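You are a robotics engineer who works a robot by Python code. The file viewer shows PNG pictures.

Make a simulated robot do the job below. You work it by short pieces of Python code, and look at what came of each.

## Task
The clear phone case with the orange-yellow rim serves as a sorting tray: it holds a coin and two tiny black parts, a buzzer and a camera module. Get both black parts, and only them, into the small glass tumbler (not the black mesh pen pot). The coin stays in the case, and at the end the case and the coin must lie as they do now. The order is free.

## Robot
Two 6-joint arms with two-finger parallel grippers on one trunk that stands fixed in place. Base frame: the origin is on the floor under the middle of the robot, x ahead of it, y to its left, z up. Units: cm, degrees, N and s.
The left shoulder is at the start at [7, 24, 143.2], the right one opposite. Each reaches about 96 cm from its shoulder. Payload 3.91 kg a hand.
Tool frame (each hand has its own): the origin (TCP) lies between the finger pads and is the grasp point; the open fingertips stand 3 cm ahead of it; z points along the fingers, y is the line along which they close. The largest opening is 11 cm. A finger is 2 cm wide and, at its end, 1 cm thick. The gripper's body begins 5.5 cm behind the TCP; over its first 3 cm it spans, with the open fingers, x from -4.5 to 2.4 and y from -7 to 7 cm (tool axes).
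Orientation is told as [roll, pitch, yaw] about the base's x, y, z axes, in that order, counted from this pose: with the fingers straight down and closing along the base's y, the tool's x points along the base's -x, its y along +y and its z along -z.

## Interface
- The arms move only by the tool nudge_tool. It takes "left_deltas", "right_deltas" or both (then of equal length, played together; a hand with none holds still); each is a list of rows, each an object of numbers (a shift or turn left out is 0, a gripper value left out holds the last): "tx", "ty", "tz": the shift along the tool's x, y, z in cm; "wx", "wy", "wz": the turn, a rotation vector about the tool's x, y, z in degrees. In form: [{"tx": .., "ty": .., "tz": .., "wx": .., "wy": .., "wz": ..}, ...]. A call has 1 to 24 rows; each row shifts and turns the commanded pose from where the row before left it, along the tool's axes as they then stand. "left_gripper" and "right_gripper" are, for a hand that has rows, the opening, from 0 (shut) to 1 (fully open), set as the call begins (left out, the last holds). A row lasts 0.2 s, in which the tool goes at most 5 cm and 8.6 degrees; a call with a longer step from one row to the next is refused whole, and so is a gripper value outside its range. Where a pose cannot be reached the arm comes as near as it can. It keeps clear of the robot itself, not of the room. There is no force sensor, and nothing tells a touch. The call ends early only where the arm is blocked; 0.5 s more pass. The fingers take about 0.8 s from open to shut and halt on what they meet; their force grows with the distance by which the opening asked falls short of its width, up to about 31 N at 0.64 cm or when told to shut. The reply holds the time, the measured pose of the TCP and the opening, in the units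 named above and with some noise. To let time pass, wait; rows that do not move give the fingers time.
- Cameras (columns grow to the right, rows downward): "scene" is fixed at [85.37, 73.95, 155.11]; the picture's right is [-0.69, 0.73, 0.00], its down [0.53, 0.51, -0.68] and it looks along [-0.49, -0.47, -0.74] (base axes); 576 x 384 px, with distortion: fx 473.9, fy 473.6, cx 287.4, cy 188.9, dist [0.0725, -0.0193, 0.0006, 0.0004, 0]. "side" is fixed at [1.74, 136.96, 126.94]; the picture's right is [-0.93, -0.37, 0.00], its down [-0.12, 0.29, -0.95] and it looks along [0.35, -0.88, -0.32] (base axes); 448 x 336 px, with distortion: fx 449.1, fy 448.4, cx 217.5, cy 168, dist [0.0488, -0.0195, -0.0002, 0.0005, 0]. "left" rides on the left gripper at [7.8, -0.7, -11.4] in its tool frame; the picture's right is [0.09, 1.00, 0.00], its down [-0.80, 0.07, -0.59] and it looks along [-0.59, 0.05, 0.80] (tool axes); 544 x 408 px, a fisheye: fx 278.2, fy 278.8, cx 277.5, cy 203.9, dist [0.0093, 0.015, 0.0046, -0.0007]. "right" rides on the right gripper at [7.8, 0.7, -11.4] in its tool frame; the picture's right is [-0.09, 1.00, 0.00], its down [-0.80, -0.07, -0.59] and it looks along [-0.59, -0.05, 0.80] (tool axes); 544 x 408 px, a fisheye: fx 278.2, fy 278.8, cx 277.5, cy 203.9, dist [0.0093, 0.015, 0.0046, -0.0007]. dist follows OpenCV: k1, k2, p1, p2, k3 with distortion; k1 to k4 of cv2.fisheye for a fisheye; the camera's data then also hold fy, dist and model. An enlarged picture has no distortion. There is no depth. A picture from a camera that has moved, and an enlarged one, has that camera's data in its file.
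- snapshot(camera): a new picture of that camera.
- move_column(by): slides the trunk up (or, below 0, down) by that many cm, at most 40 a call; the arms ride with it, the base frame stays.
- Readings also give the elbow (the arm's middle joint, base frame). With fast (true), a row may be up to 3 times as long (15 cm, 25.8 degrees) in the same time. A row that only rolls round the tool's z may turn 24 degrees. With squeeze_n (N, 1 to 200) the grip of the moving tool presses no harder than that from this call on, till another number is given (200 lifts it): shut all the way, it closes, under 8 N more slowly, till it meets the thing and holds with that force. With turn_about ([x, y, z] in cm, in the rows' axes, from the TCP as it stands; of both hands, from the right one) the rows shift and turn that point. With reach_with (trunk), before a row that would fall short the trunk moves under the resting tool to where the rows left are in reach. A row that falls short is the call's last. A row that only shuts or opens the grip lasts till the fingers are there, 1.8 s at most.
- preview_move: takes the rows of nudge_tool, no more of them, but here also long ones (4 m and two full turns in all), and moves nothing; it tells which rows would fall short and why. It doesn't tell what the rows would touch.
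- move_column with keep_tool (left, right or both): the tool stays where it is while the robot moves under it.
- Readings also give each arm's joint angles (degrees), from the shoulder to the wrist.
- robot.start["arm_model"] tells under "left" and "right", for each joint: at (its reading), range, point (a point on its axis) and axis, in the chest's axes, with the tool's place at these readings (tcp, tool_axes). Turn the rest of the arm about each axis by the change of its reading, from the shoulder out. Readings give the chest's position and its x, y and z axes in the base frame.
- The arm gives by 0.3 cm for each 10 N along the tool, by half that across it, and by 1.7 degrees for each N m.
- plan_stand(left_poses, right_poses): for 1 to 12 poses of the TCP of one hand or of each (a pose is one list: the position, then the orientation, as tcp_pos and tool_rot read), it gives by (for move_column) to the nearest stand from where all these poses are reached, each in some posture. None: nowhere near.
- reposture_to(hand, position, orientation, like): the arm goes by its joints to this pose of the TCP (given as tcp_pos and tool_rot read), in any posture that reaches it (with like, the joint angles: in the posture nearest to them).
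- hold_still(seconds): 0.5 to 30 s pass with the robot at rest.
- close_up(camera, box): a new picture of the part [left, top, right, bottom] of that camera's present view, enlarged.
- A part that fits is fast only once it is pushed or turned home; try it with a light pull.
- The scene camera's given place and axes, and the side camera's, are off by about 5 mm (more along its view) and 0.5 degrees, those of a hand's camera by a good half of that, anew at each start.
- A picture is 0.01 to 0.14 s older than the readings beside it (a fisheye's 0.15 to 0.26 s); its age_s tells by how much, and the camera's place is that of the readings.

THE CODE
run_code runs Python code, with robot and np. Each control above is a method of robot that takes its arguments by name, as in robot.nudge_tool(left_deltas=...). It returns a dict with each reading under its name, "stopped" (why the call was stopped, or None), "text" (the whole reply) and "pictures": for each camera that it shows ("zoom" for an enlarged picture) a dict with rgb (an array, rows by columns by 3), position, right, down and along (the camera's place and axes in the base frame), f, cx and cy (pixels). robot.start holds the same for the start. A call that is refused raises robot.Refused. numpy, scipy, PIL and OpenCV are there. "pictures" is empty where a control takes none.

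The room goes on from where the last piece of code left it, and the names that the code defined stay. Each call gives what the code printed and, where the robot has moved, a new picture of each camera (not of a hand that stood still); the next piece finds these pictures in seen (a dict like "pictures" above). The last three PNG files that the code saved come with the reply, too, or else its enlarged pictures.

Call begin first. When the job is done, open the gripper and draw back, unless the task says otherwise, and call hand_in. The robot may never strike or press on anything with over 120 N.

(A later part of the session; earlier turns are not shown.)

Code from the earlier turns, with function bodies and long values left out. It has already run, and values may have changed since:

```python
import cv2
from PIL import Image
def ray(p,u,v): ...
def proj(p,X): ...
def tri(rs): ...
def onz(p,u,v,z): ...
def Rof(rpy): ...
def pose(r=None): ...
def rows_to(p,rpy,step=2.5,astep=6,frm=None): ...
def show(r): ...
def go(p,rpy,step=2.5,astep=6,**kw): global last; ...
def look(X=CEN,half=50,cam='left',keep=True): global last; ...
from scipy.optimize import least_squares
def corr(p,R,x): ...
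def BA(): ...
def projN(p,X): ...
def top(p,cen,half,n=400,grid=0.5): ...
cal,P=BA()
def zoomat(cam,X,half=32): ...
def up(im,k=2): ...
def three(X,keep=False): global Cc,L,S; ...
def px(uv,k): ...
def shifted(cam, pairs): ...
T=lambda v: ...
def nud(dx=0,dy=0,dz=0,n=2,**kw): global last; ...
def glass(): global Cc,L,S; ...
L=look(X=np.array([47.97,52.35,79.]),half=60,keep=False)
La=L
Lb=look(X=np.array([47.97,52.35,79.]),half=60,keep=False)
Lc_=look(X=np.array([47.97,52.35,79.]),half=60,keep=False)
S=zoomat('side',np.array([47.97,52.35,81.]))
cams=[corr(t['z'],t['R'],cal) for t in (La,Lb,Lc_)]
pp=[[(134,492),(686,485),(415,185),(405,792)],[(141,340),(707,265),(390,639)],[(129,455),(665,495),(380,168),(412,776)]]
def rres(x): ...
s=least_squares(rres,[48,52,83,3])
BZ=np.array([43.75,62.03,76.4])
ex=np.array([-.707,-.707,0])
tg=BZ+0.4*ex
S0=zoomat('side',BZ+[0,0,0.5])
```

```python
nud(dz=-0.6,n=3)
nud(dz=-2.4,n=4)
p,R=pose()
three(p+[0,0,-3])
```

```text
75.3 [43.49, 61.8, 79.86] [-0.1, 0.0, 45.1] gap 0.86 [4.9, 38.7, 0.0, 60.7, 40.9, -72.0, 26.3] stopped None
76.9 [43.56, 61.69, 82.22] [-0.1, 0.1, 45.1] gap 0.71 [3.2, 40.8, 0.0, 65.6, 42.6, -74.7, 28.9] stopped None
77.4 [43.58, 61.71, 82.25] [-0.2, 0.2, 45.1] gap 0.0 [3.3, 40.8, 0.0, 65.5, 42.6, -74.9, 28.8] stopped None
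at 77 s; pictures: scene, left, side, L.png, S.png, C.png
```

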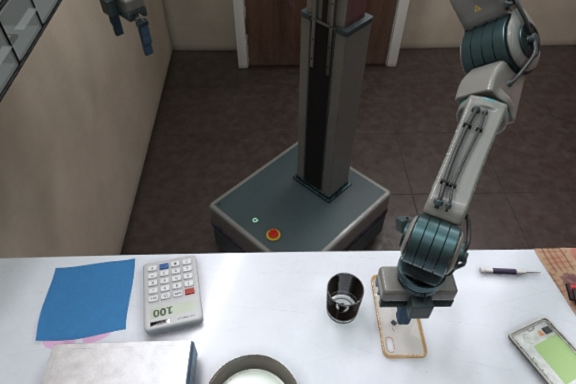

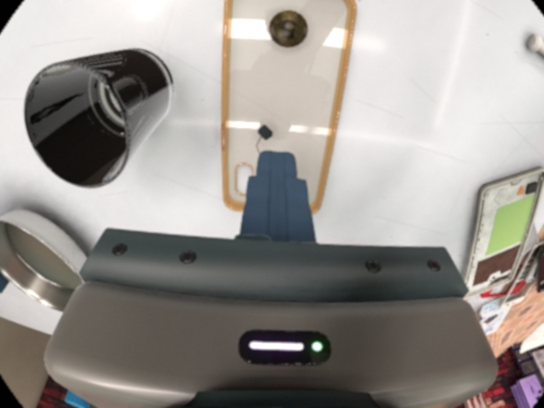

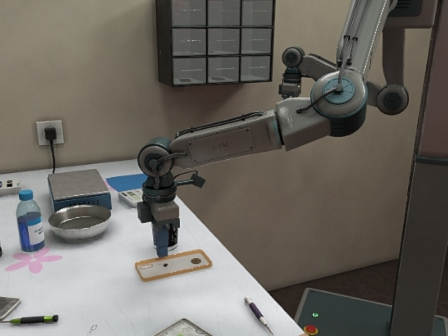

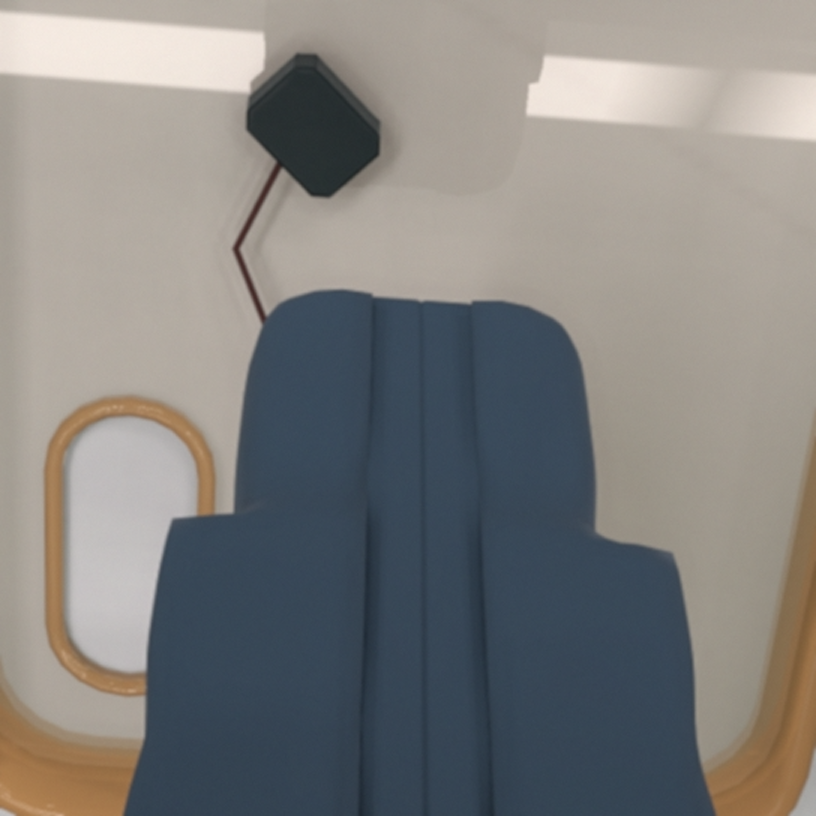

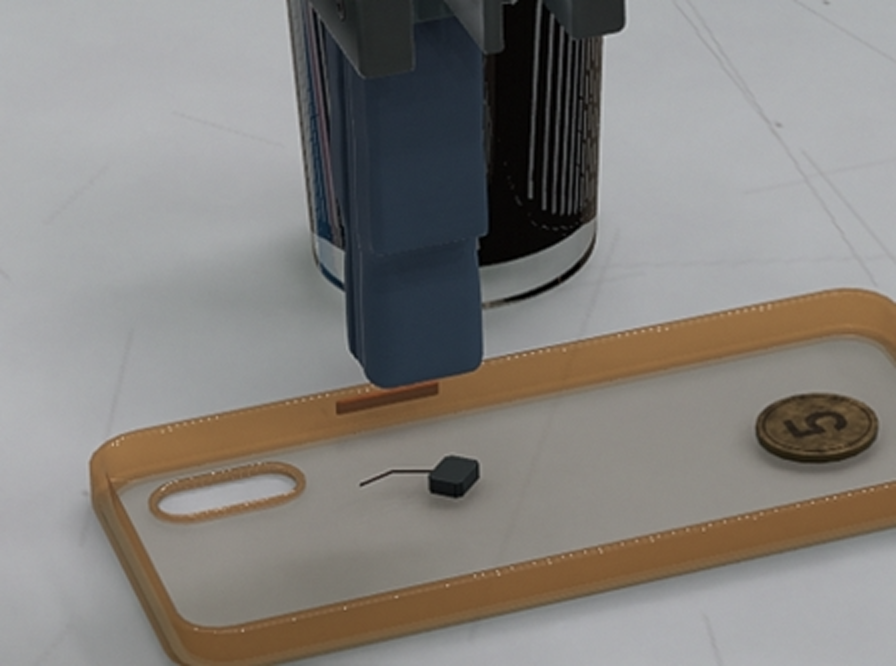

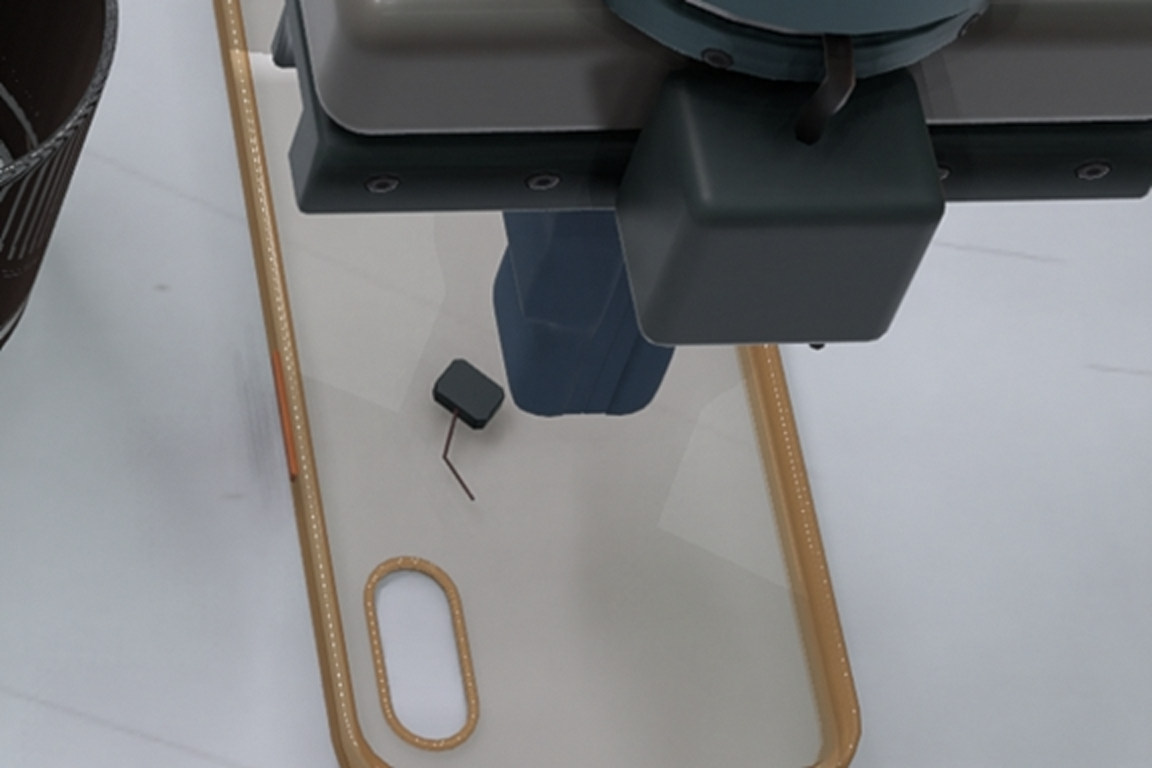

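```python
p,R=L['p'],L['R']
Lq=shifted(corr(L['z'],R,cal),[(p+R@np.array([1,0,3]),px((421,301),1.5))])
Cq=shifted(Cc,[(p+R@np.array([-1,0,3]),px((583,413),2))])
X,e=tri([ray(Lq,*px((314,131),1.5)),ray(Cq,*px((469,389),2))]);print(X,e,R.T@(X-p))
B2=X.copy()
nud(dz=-3,n=4,left_gripper=0.165)
L=look(X=B2,half=70,keep=False)
q=dict(corr(L['z'],L['R'],cal));q['position']=q['position']+[0.05,-0.25,-0.08]
Image.fromarray(top(q,B2,4,900,grid=0.5)).save('top.png')
Image.fromarray(top(Lq,B2,1,600,grid=0.25)).save('top2.png')
```

```text
shift [[ 0.056 -0.198 -0.054]]
shift [[ 0.263  0.361 -0.2  ]]
[43.513 60.494 76.295] [0.002 0.002] [ 0.888 -0.79   5.961]
78.7 [43.58, 61.84, 85.18] [-0.2, -0.3, 45.2] gap 1.77 [1.3, 43.5, 0.0, 71.0, 44.7, -77.2, 31.9] stopped None
at 79 s; pictures: scene, left, side, top.png, top2.png
```

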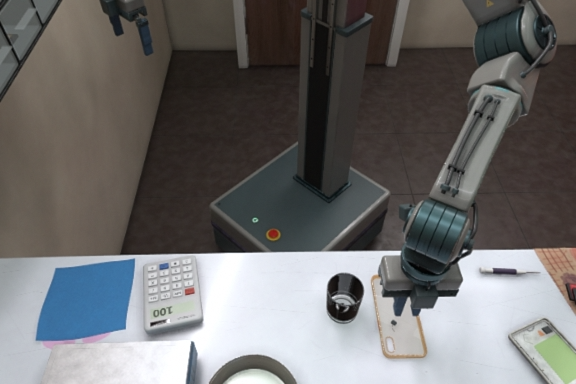

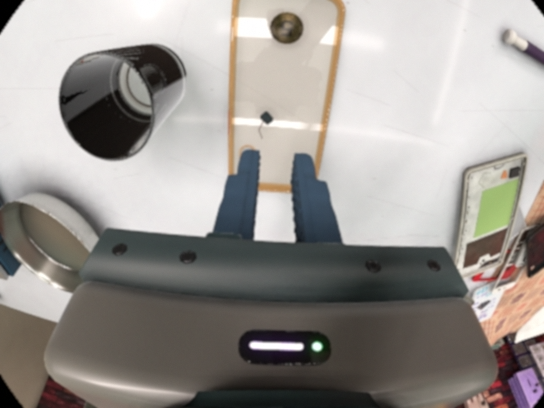

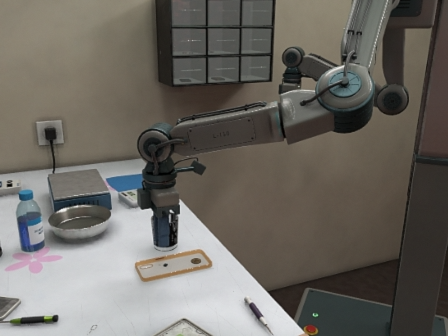

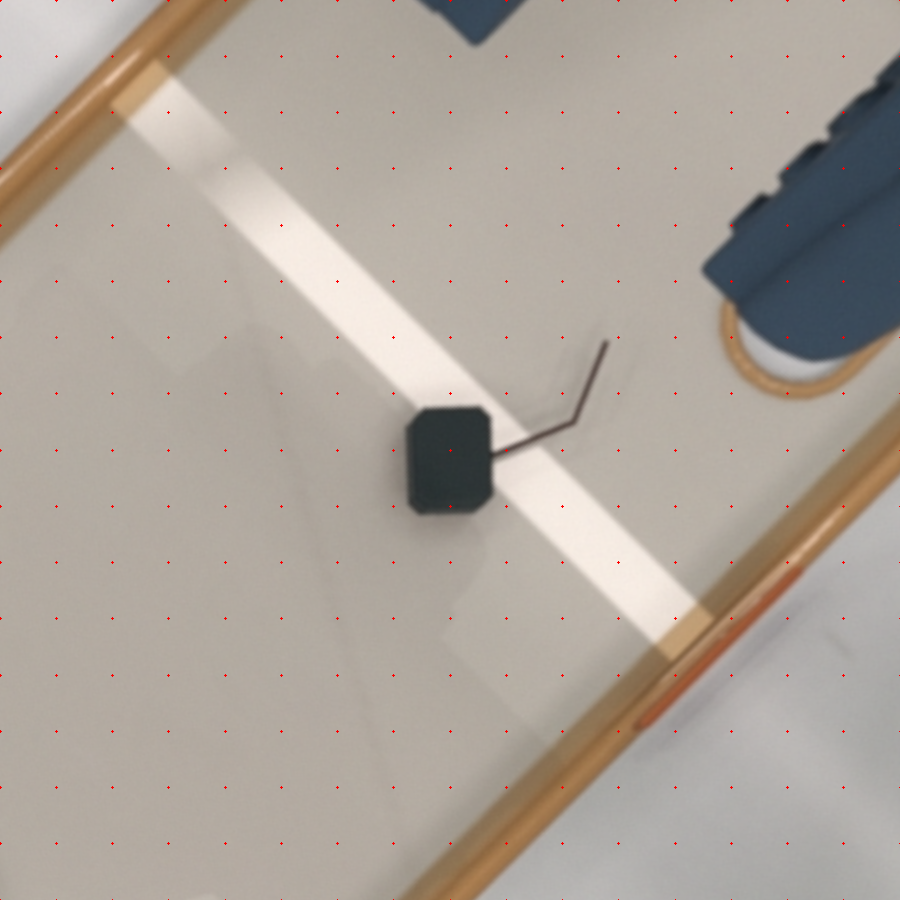

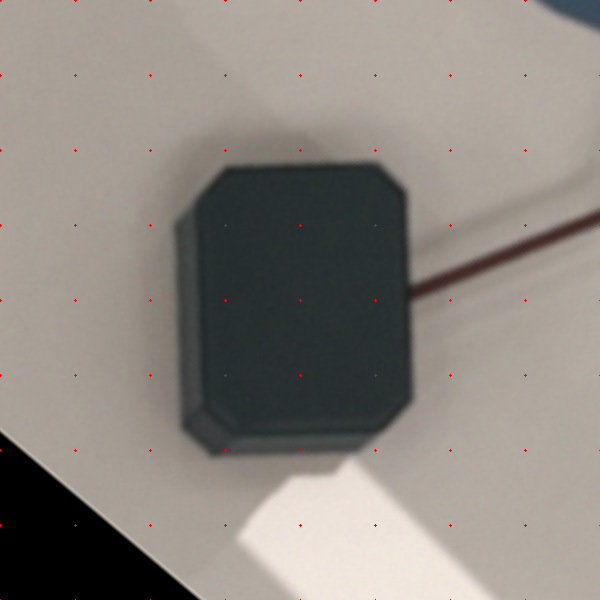

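```python
go([43.4,60.5,86],[0,0,1.7],step=1,left_gripper=0.15)
go([43.4,60.5,81.3],[0,0,1.7],step=.8)
go([43.4,60.5,80.2],[0,0,1.7],step=.4)
three(B2+[0,0,0.5])
```

```text
82.0 [43.38, 60.46, 85.93] [-0.5, 0.3, 1.5] gap 1.79 [0.2, 43.8, 0.0, 74.1, 45.1, -79.0, -9.6] stopped None
84.2 [43.4, 60.52, 81.59] [0.1, 0.0, 1.6] gap 1.88 [2.4, 39.5, 0.0, 66.9, 41.0, -74.4, -13.4] stopped None
85.8 [43.4, 60.4, 80.04] [0.2, 0.1, 1.5] gap 2.2 [3.5, 38.2, 0.0, 63.8, 40.1, -73.0, -15.0] stopped None
86.3 [43.39, 60.39, 80.06] [0.3, -0.2, 1.6] gap 1.76 [3.3, 38.2, 0.0, 64.1, 39.9, -72.7, -14.8] stopped None
at 86 s; pictures: scene, left, side, L.png, S.png, C.png
```

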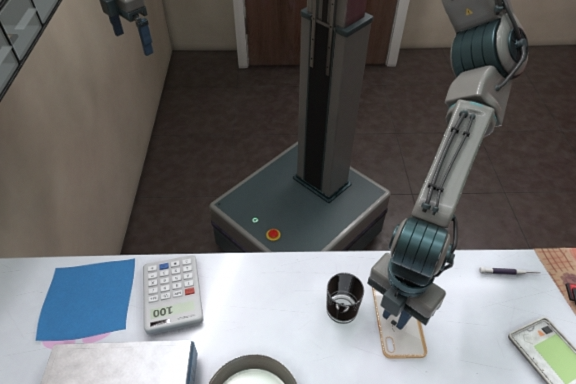

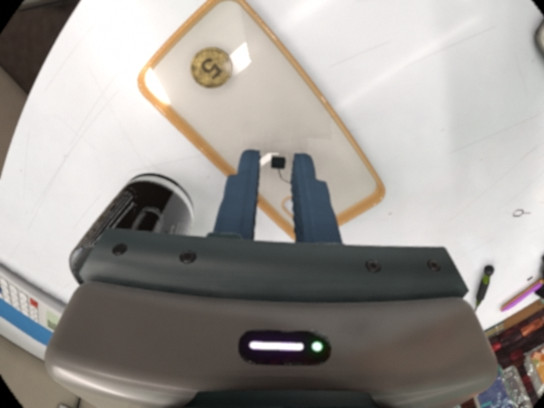

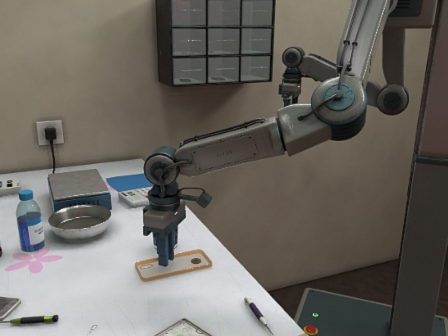

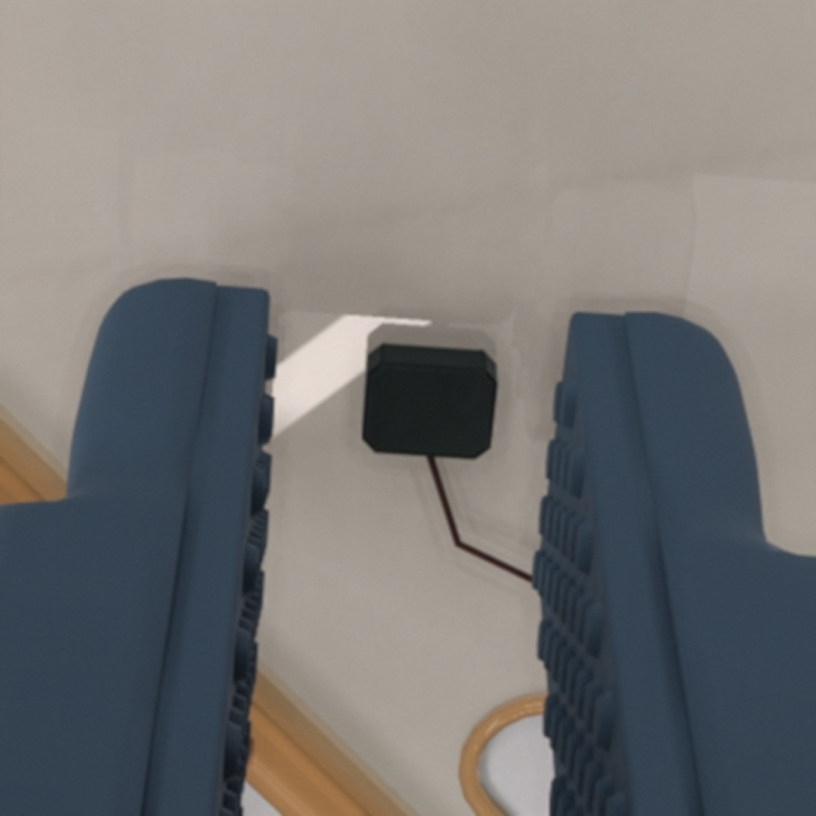

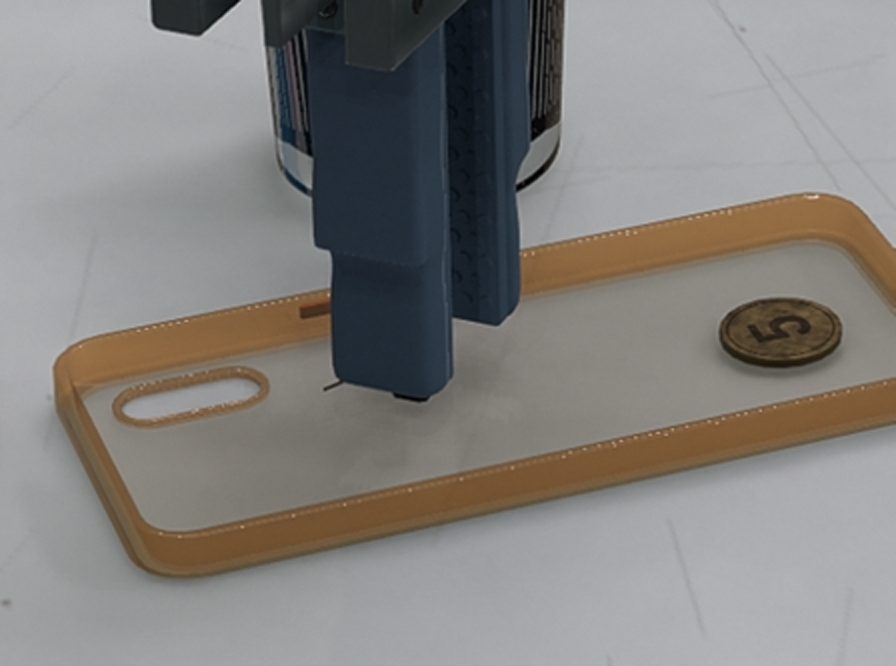

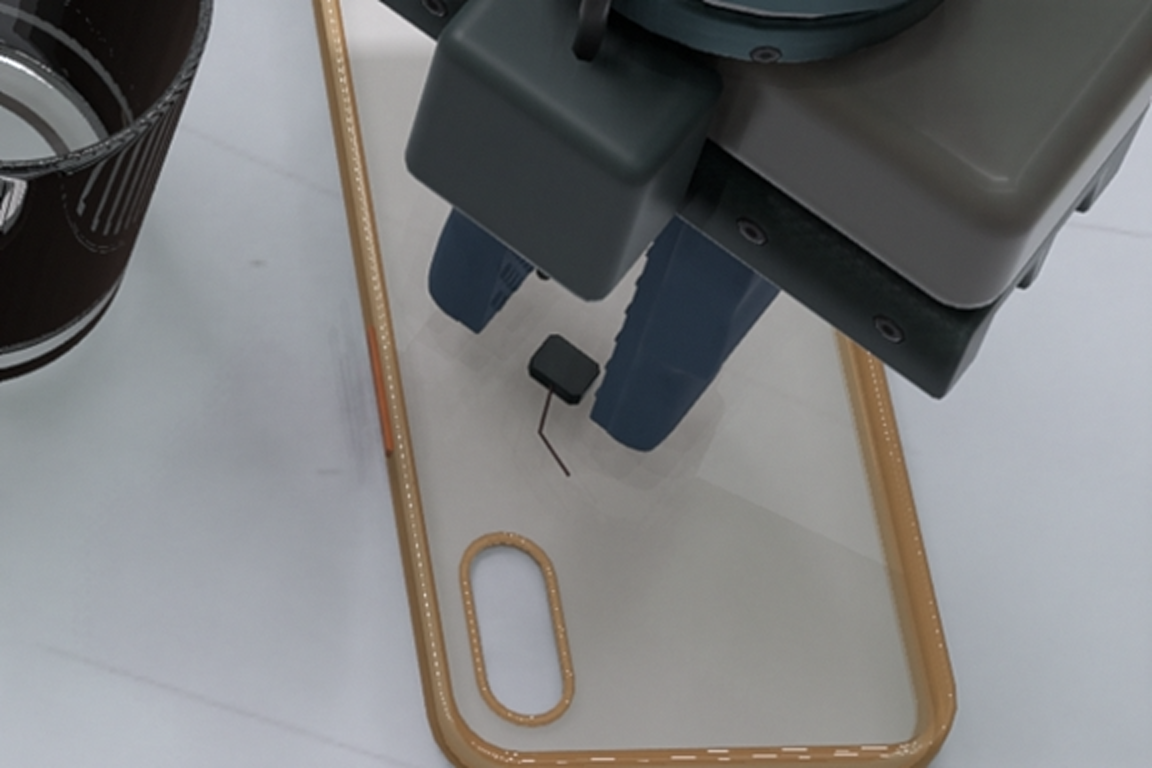

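```python
p,R=L['p'],L['R'];h=1.76/2+0.08
T=lambda v:p+R@np.array(v)
Lq=shifted(corr(L['z'],R,cal),[(T([1,-h,3]),px((269,289),1.5)),(T([1,h,3]),px((571,313),1.5))])
Cq=shifted(Cc,[(T([-1,-h,3]),px((478,334),2)),(T([-1,h,3]),px((590,417),2))])
X,e=tri([ray(Lq,*px((430,409),1.5)),ray(Cq,*px((565,365),2))]);rel=R.T@(X-p);print(X,e,rel)
X,e=tri([ray(Lq,*px((458,544),1.5)),ray(Cq,*px((540,432),2))]);print('kink',X,e,R.T@(X-p))
nud(dx=float(rel[0]+0.05),dy=float(rel[1]),dz=0.6,n=4)
last=robot.hold_still(seconds=1.0)
three(B2+[0,0,0.5])
```

```text
shift [[-0.131 -0.239 -0.06 ]
 [-0.124 -0.266 -0.092]]
shift [[ 0.283  0.413 -0.229]
 [ 0.276  0.377 -0.209]]
[43.556 60.559 76.336] [0.014 0.014] [-0.158  0.145  3.726]
kink [44.66  60.892 76.271] [0.009 0.009] [-1.27   0.446  3.796]
88.0 [43.41, 60.69, 79.42] [0.1, 0.0, 1.5] gap 2.06 [4.1, 37.8, 0.0, 62.2, 39.8, -72.2, -15.8] stopped None
89.5 [43.43, 60.71, 79.39] [0.4, -0.2, 1.6] gap 1.76 [4.0, 37.8, 0.0, 62.4, 39.6, -71.8, -15.7] stopped None
at 90 s; pictures: scene, left, side, L.png, S.png, C.png
```

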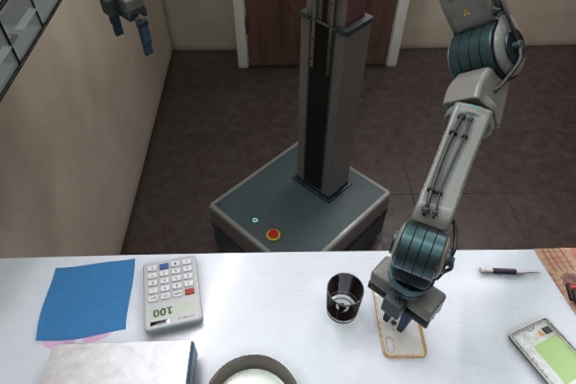

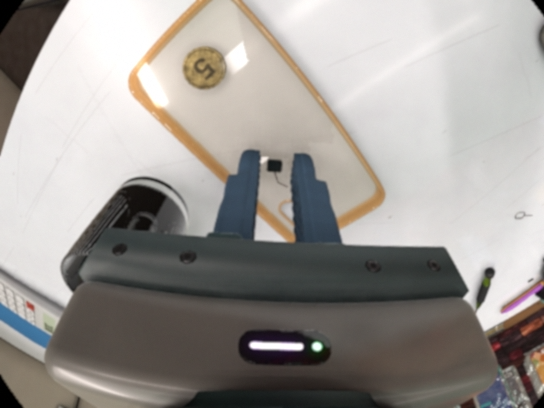

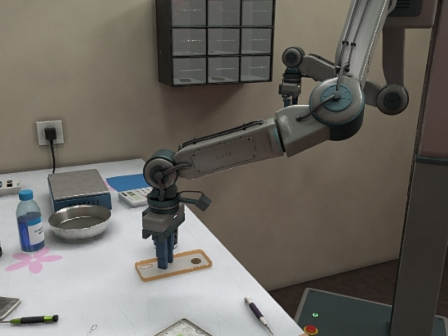

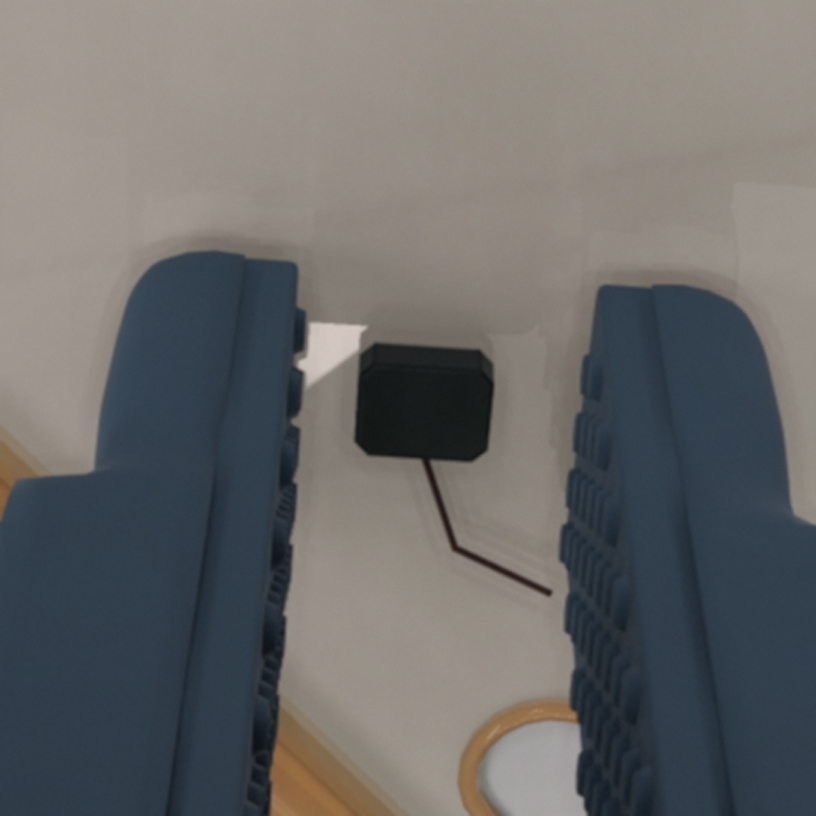

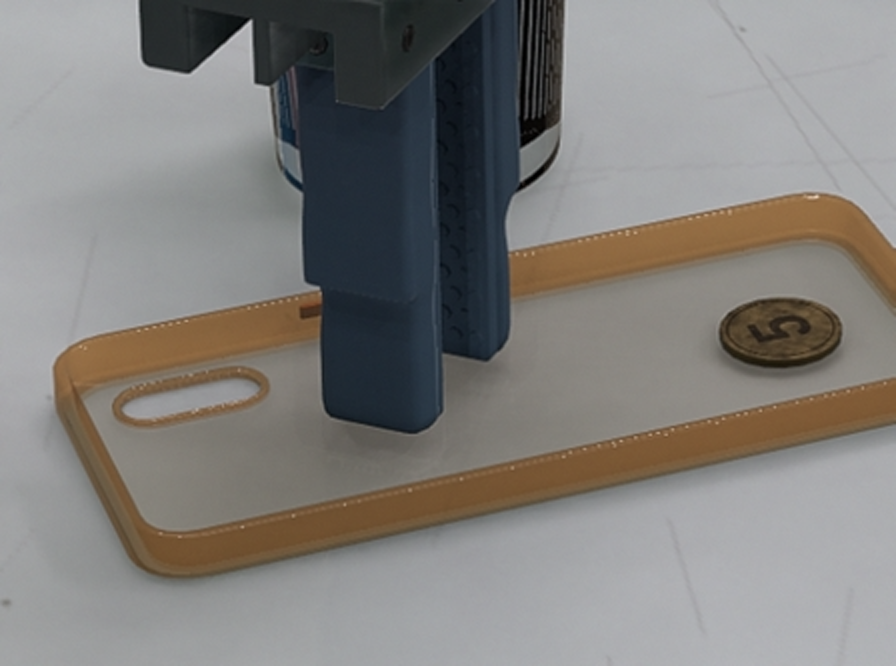

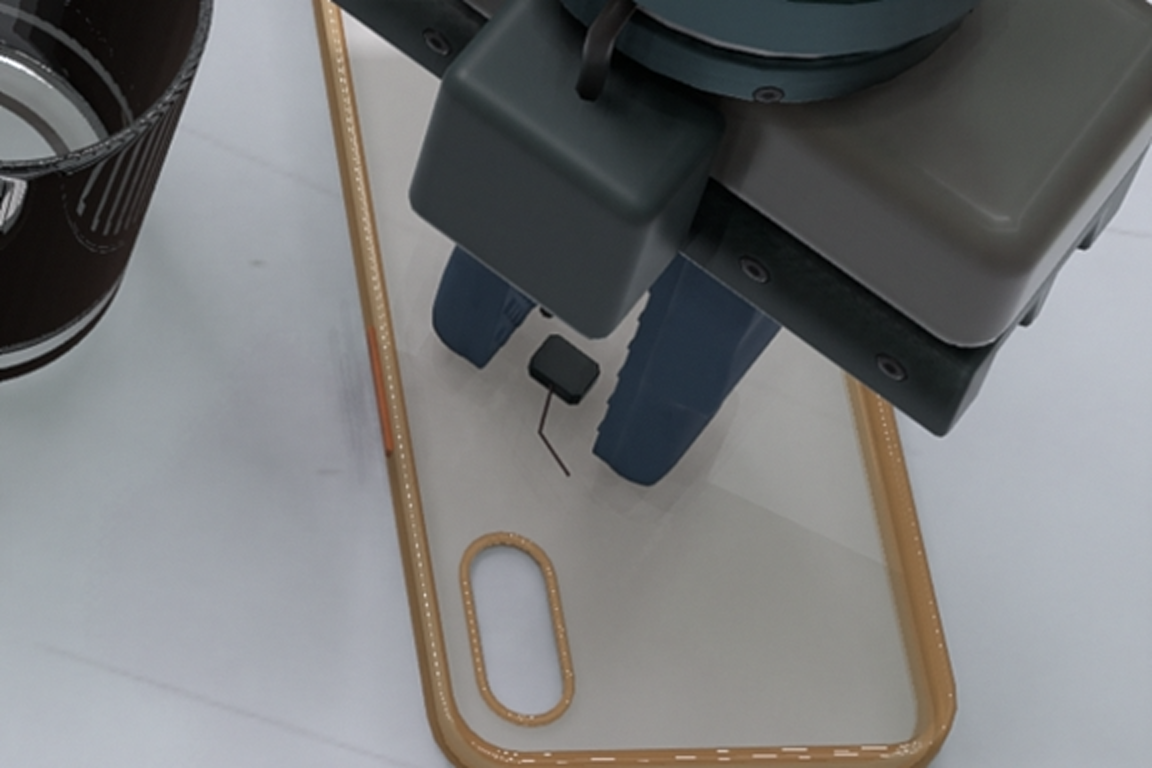

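```python
def relb(cl,cr,bl,sl,sr,sb,gap):
    p,R=L['p'],L['R'];h=gap/2+0.08
    T=lambda v:p+R@np.array(v)
    Lq=shifted(corr(L['z'],R,cal),[(T([1,-h,3]),px(cl,1.5)),(T([1,h,3]),px(cr,1.5))])
    Cq=shifted(Cc,[(T([-1,-h,3]),px(sl,2)),(T([-1,h,3]),px(sr,2))])
    X,e=tri([ray(Lq,*px(bl,1.5)),ray(Cq,*px(sb,2))]);print(X,e,R.T@(X-p))
relb((297,262),(599,286),(424,412),(481,369),(593,452),(565,365),1.76)
S1=S
def track(S1,S2):
    g1=cv2.cvtColor(S1['rgb'],cv2.COLOR_RGB2GRAY).astype(np.float32);g2=cv2.cvtColor(S2['rgb'],cv2.COLOR_RGB2GRAY).astype(np.float32)
    k=4;g1=cv2.resize(g1,None,fx=k,fy=k,interpolation=cv2.INTER_CUBIC);g2=cv2.resize(g2,None,fx=k,fy=k,interpolation=cv2.INTER_CUBIC)
    t=g1[10*k:62*k,120*k:215*k]
    m=cv2.matchTemplate(g2[0:100*k,100*k:235*k],t,cv2.TM_CCOEFF_NORMED);_,v,_,l=cv2.minMaxLoc(m)
    return (l[0]/k-20)/28,(l[1]/k-10)/24.3,v
nud(dy=-0.09,dz=0.2,n=3);last=robot.hold_still(seconds=1.0)
S2=zoomat('side',B2+[0,0,0.5]);print(track(S1,S2))
nud(dz=0.12,n=4,left_gripper=0.125);last=robot.hold_still(seconds=0.6)
S2=zoomat('side',B2+[0,0,0.5]);print(track(S1,S2))
three(B2+[0,0,0.5])
```

```text
shift [[-0.188 -0.108 -0.089]
 [-0.187 -0.133 -0.106]]
shift [[ 0.249  0.506 -0.225]
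 [ 0.245  0.465 -0.204]]
[43.504 60.642 76.304] [0.013 0.013] [-0.062 -0.092  3.086]
90.6 [43.31, 60.65, 79.27] [0.2, -0.1, 1.7] gap 1.86 [4.2, 37.6, 0.0, 62.0, 39.5, -71.9, -15.9] stopped None
(-0.008928571428571428, 0.11316872427983539, 0.9914592504501343)
92.9 [43.48, 60.53, 79.1] [0.3, -0.2, 1.7] gap 1.85 [4.3, 37.5, 0.0, 61.7, 39.4, -71.6, -16.0] stopped None
(-0.008928571428571428, 0.2674897119341564, 0.9776336550712585)
94.0 [43.49, 60.55, 79.1] [0.1, -0.1, 1.5] gap 1.68 [4.5, 37.5, 0.0, 61.4, 39.5, -71.8, -16.3] stopped None
at 94 s; pictures: scene, side, L.png, S.png, C.png
```

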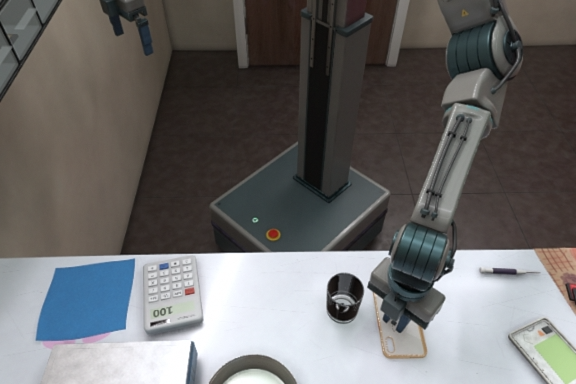

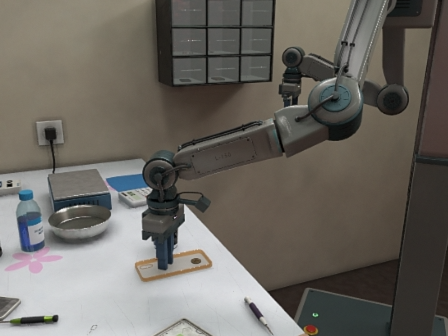

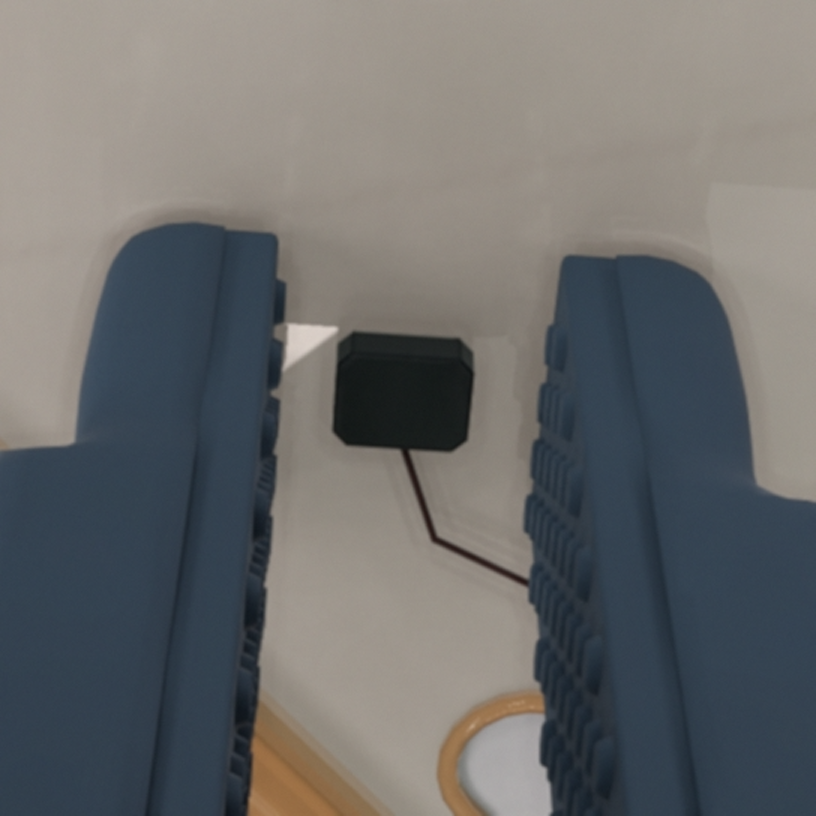

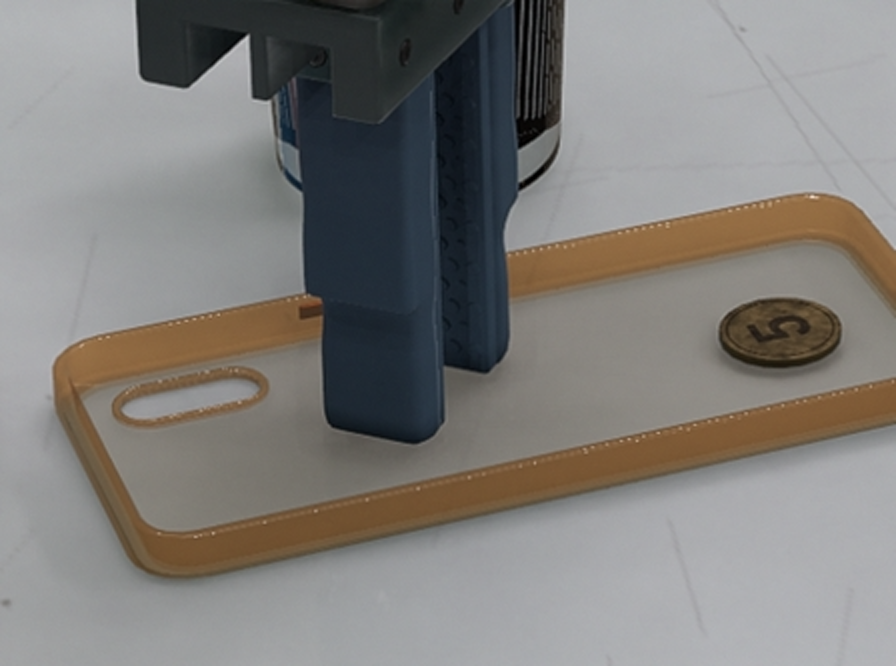

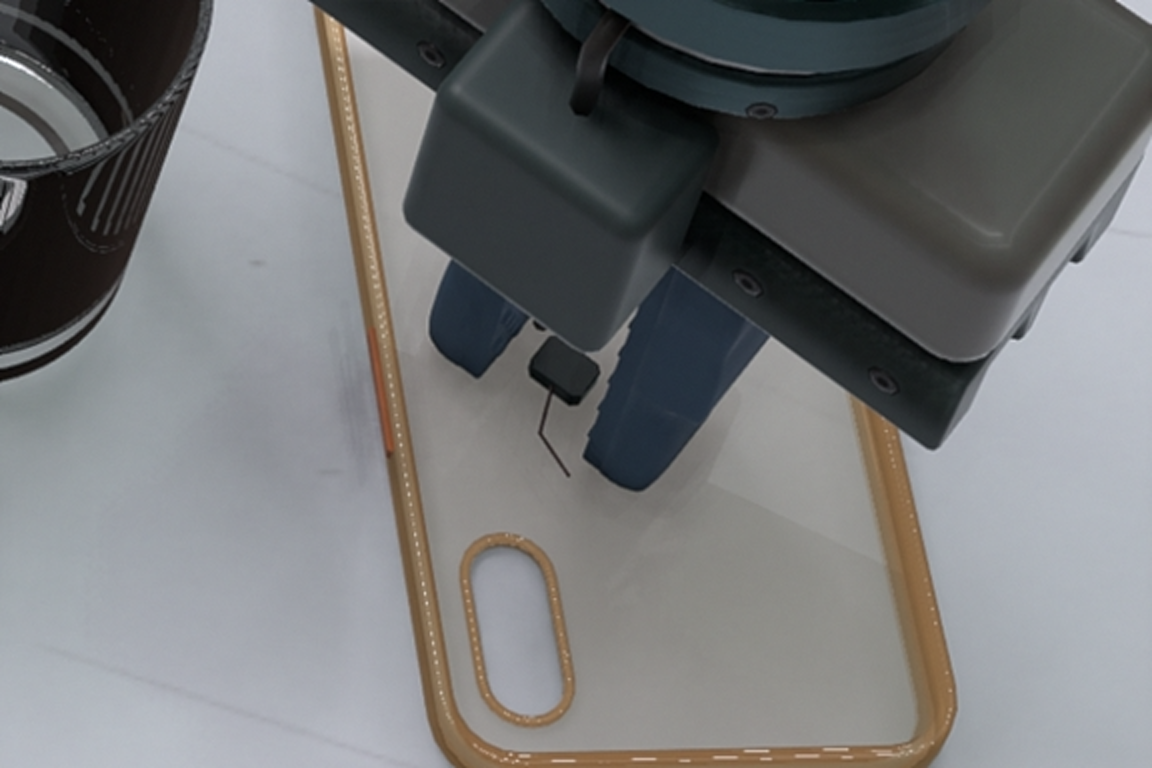

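```python
relb((277,234),(563,257),(404,400),(476,379),(583,455),(565,366),1.68)
nud(n=1,left_gripper=0.0,squeeze_n=5)
last=robot.hold_still(seconds=1.0);show(last)
La=look(X=B2+[0,0,.5],half=45,keep=False)
nud(dz=-0.5,n=4)
last=robot.hold_still(seconds=2.0);show(last)
three(B2+[0,0,0.5])
up(np.hstack([La['z']['rgb'],L['z']['rgb']]),1.2).save('L.png')
```

```text
shift [[-0.126 -0.122 -0.059]
 [-0.125 -0.132 -0.074]]
shift [[ 0.274  0.383 -0.214]
 [ 0.309  0.372 -0.222]]
[43.543 60.529 76.262] [0.005 0.005] [-0.047 -0.027  2.838]
95.2 [43.49, 60.52, 79.12] [0.2, -0.3, 1.5] gap 0.82 [4.3, 37.5, 0.0, 61.6, 39.5, -71.6, -16.1] stopped None
96.2 [43.49, 60.52, 79.12] [0.2, -0.3, 1.5] gap 0.81 [4.3, 37.5, 0.0, 61.6, 39.5, -71.6, -16.1] stopped None
97.9 [43.39, 60.58, 79.52] [0.3, -0.3, 1.5] gap 0.81 [3.7, 38.0, 0.0, 63.0, 39.8, -72.2, -15.4] stopped None
99.9 [43.41, 60.56, 79.53] [0.2, -0.3, 1.5] gap 0.81 [3.7, 38.0, 0.0, 63.0, 39.8, -72.2, -15.4] stopped None
100.4 [43.4, 60.56, 79.53] [0.2, -0.3, 1.5] gap 0.81 [3.7, 38.0, 0.0, 63.0, 39.8, -72.2, -15.4] stopped None
at 100 s; pictures: scene, left, side, S.png, C.png, L.png
```

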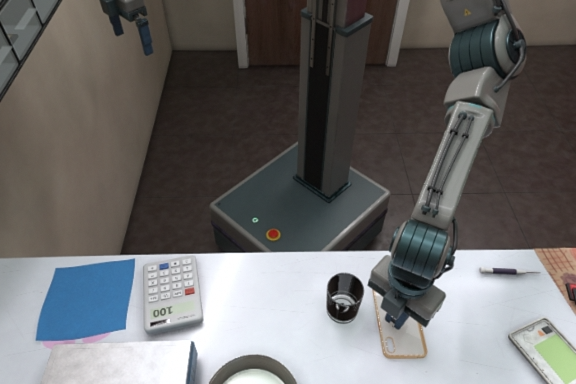

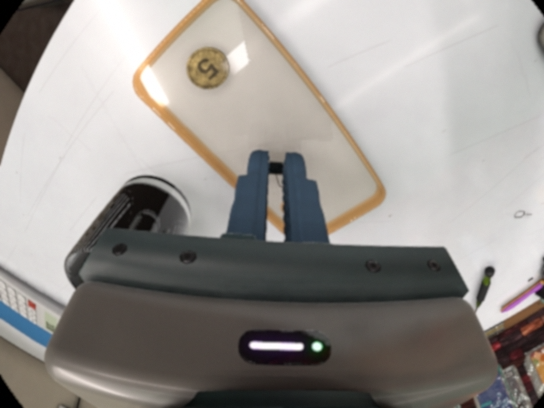

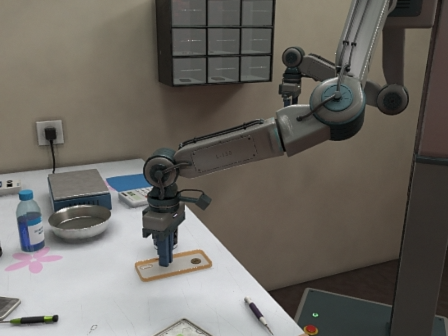

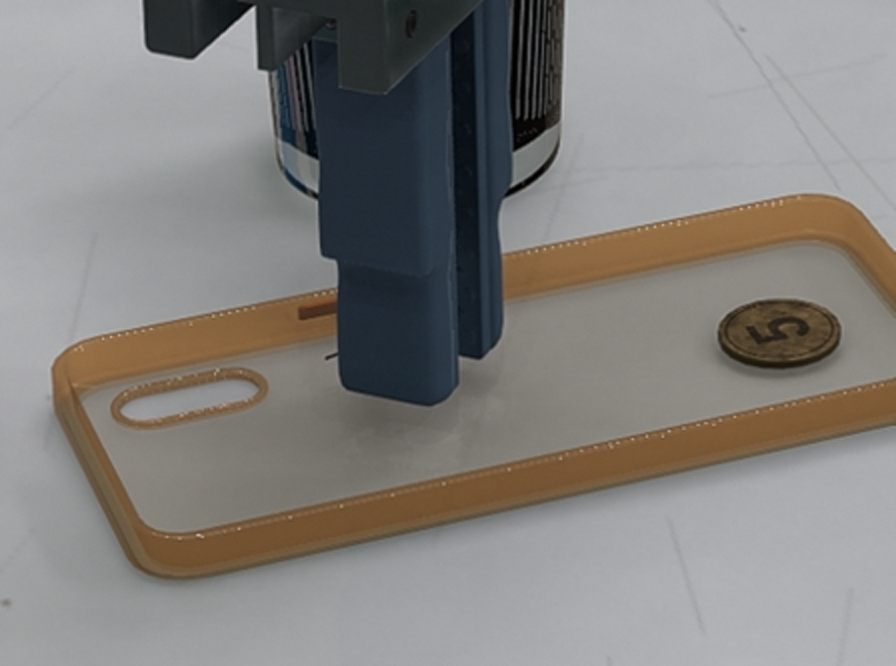

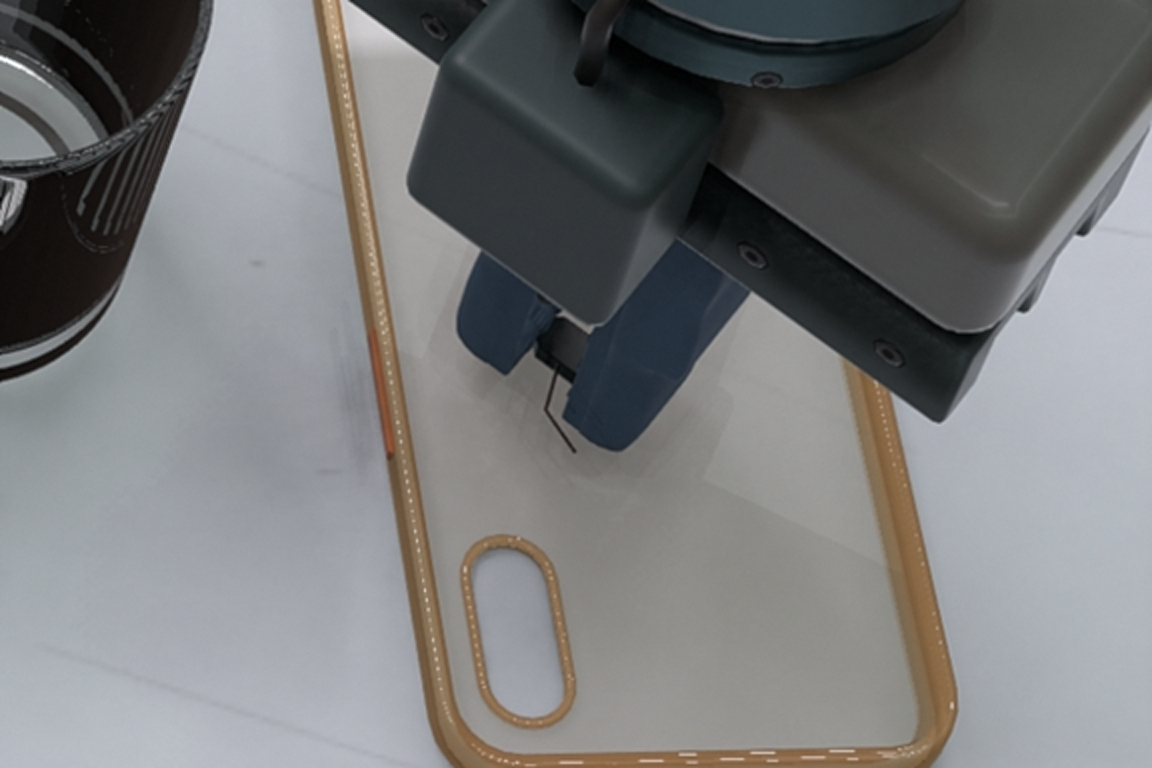

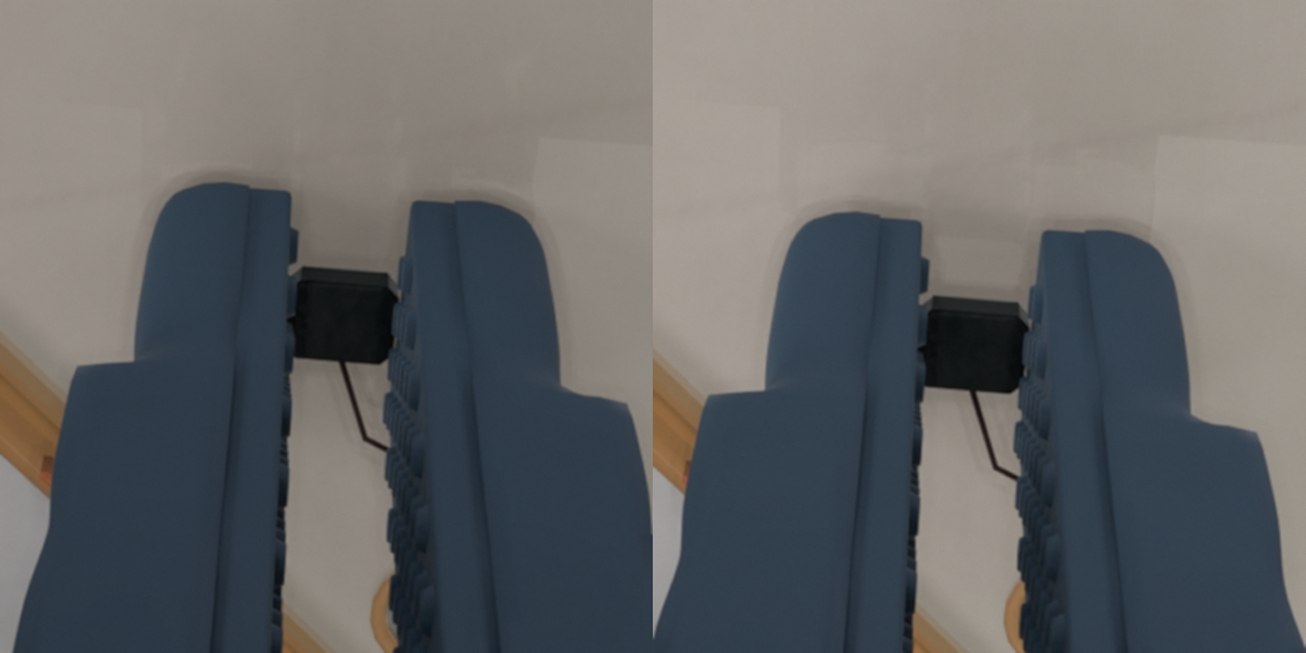

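```python
def tipzoom(): return robot.close_up(camera='left',box=[240,135,310,205])['pictures']['zoom']['rgb']
z0=tipzoom()
nud(dz=-0.4,n=3)
last=robot.hold_still(seconds=6.0);show(last)
z1=tipzoom()
up(np.hstack([z0,z1]),1.2).save('creep.png')
def shift_of(z0,z1,box):
    g0=cv2.cvtColor(z0,cv2.COLOR_RGB2GRAY);g1=cv2.cvtColor(z1,cv2.COLOR_RGB2GRAY)
    l,t,r,b=box;m=cv2.matchTemplate(g1[t-30:b+30,l-30:r+30],g0[t:b,l:r],cv2.TM_CCOEFF_NORMED);_,v,_,q=cv2.minMaxLoc(m);return q[0]-30,q[1]-30,v
print(shift_of(z0,z1,(240,190,320,400)))
```

```text
101.2 [43.49, 60.58, 79.86] [0.2, -0.3, 1.5] gap 0.81 [3.6, 38.2, 0.0, 63.4, 40.0, -72.5, -15.2] stopped None
107.2 [43.49, 60.57, 79.89] [0.2, -0.3, 1.5] gap 0.81 [3.6, 38.2, 0.0, 63.4, 40.0, -72.5, -15.2] stopped None
(0, 0, 0.9980446100234985)
at 107 s; pictures: scene, side, creep.png
```

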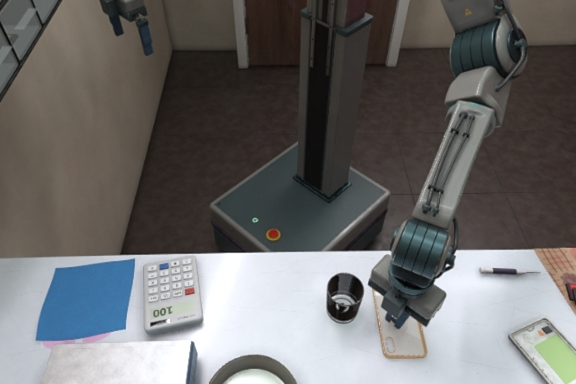

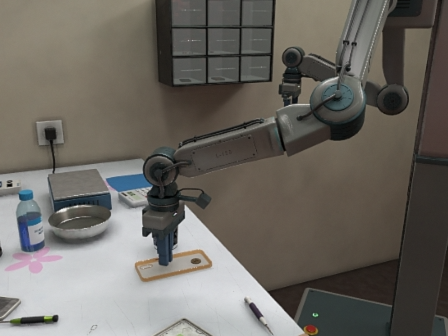

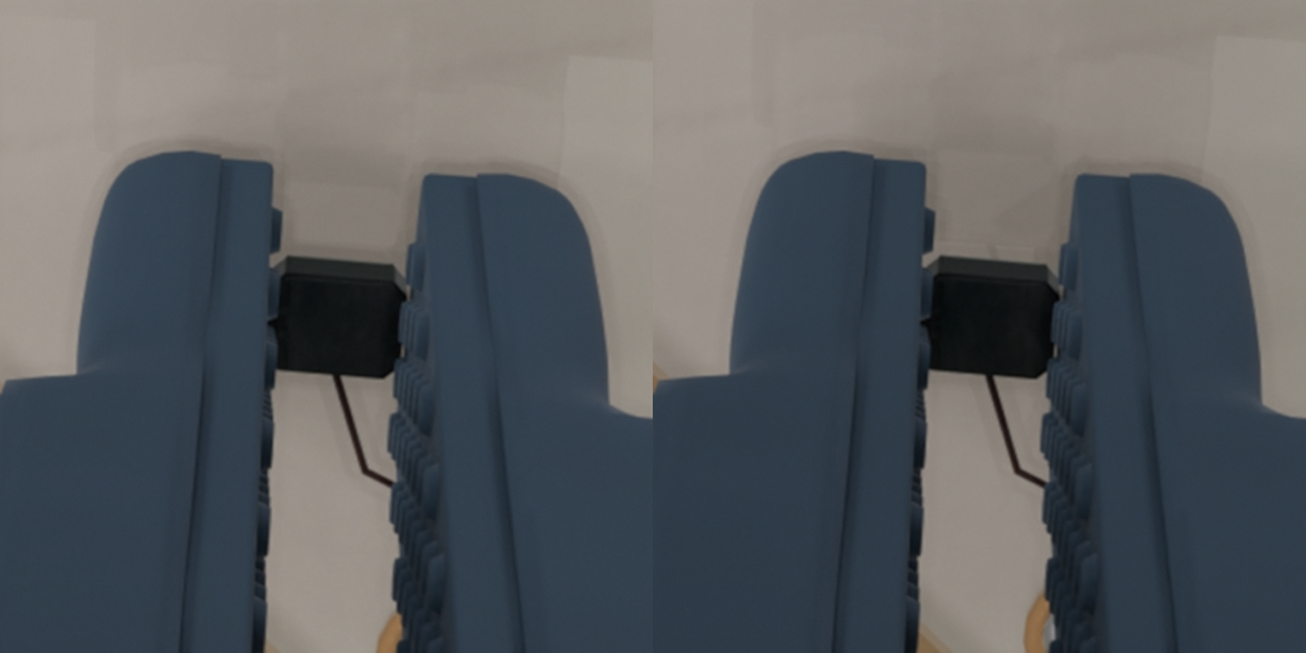

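```python
go([43.45,60.57,88],[0,0,1.5],step=0.8)
assert last['left_finger_gap']>0.7
go([43.45,60.57,88],[0,0,45],astep=4)
assert last['left_finger_gap']>0.7
go([47.9,52.3,88],[0,0,45],step=1.0)
go([47.9,52.3,86.8],[0,0,45],step=0.5)
glass()
```

```text
109.9 [43.53, 60.52, 88.0] [-0.2, 0.2, 1.4] gap 0.81 [-0.7, 45.8, 0.0, 77.4, 46.6, -80.7, -7.6] stopped None
112.6 [43.33, 60.8, 88.18] [0.1, 0.2, 45.3] gap 0.81 [-0.7, 46.0, 0.0, 77.2, 46.9, -80.5, 35.9] stopped None
115.1 [47.87, 52.33, 87.83] [0.0, -0.2, 45.2] gap 0.81 [5.2, 35.3, 0.0, 80.9, 35.0, -87.5, 40.1] stopped None
116.1 [47.89, 52.28, 86.76] [-0.1, -0.1, 44.8] gap 0.81 [5.3, 34.6, 0.0, 79.5, 34.4, -86.5, 38.9] stopped None
116.6 [47.9, 52.27, 86.75] [-0.1, -0.1, 44.8] gap 0.81 [5.3, 34.6, 0.0, 79.5, 34.3, -86.4, 38.8] stopped None
at 117 s; pictures: scene, left, side, L.png, S.png, C.png
```

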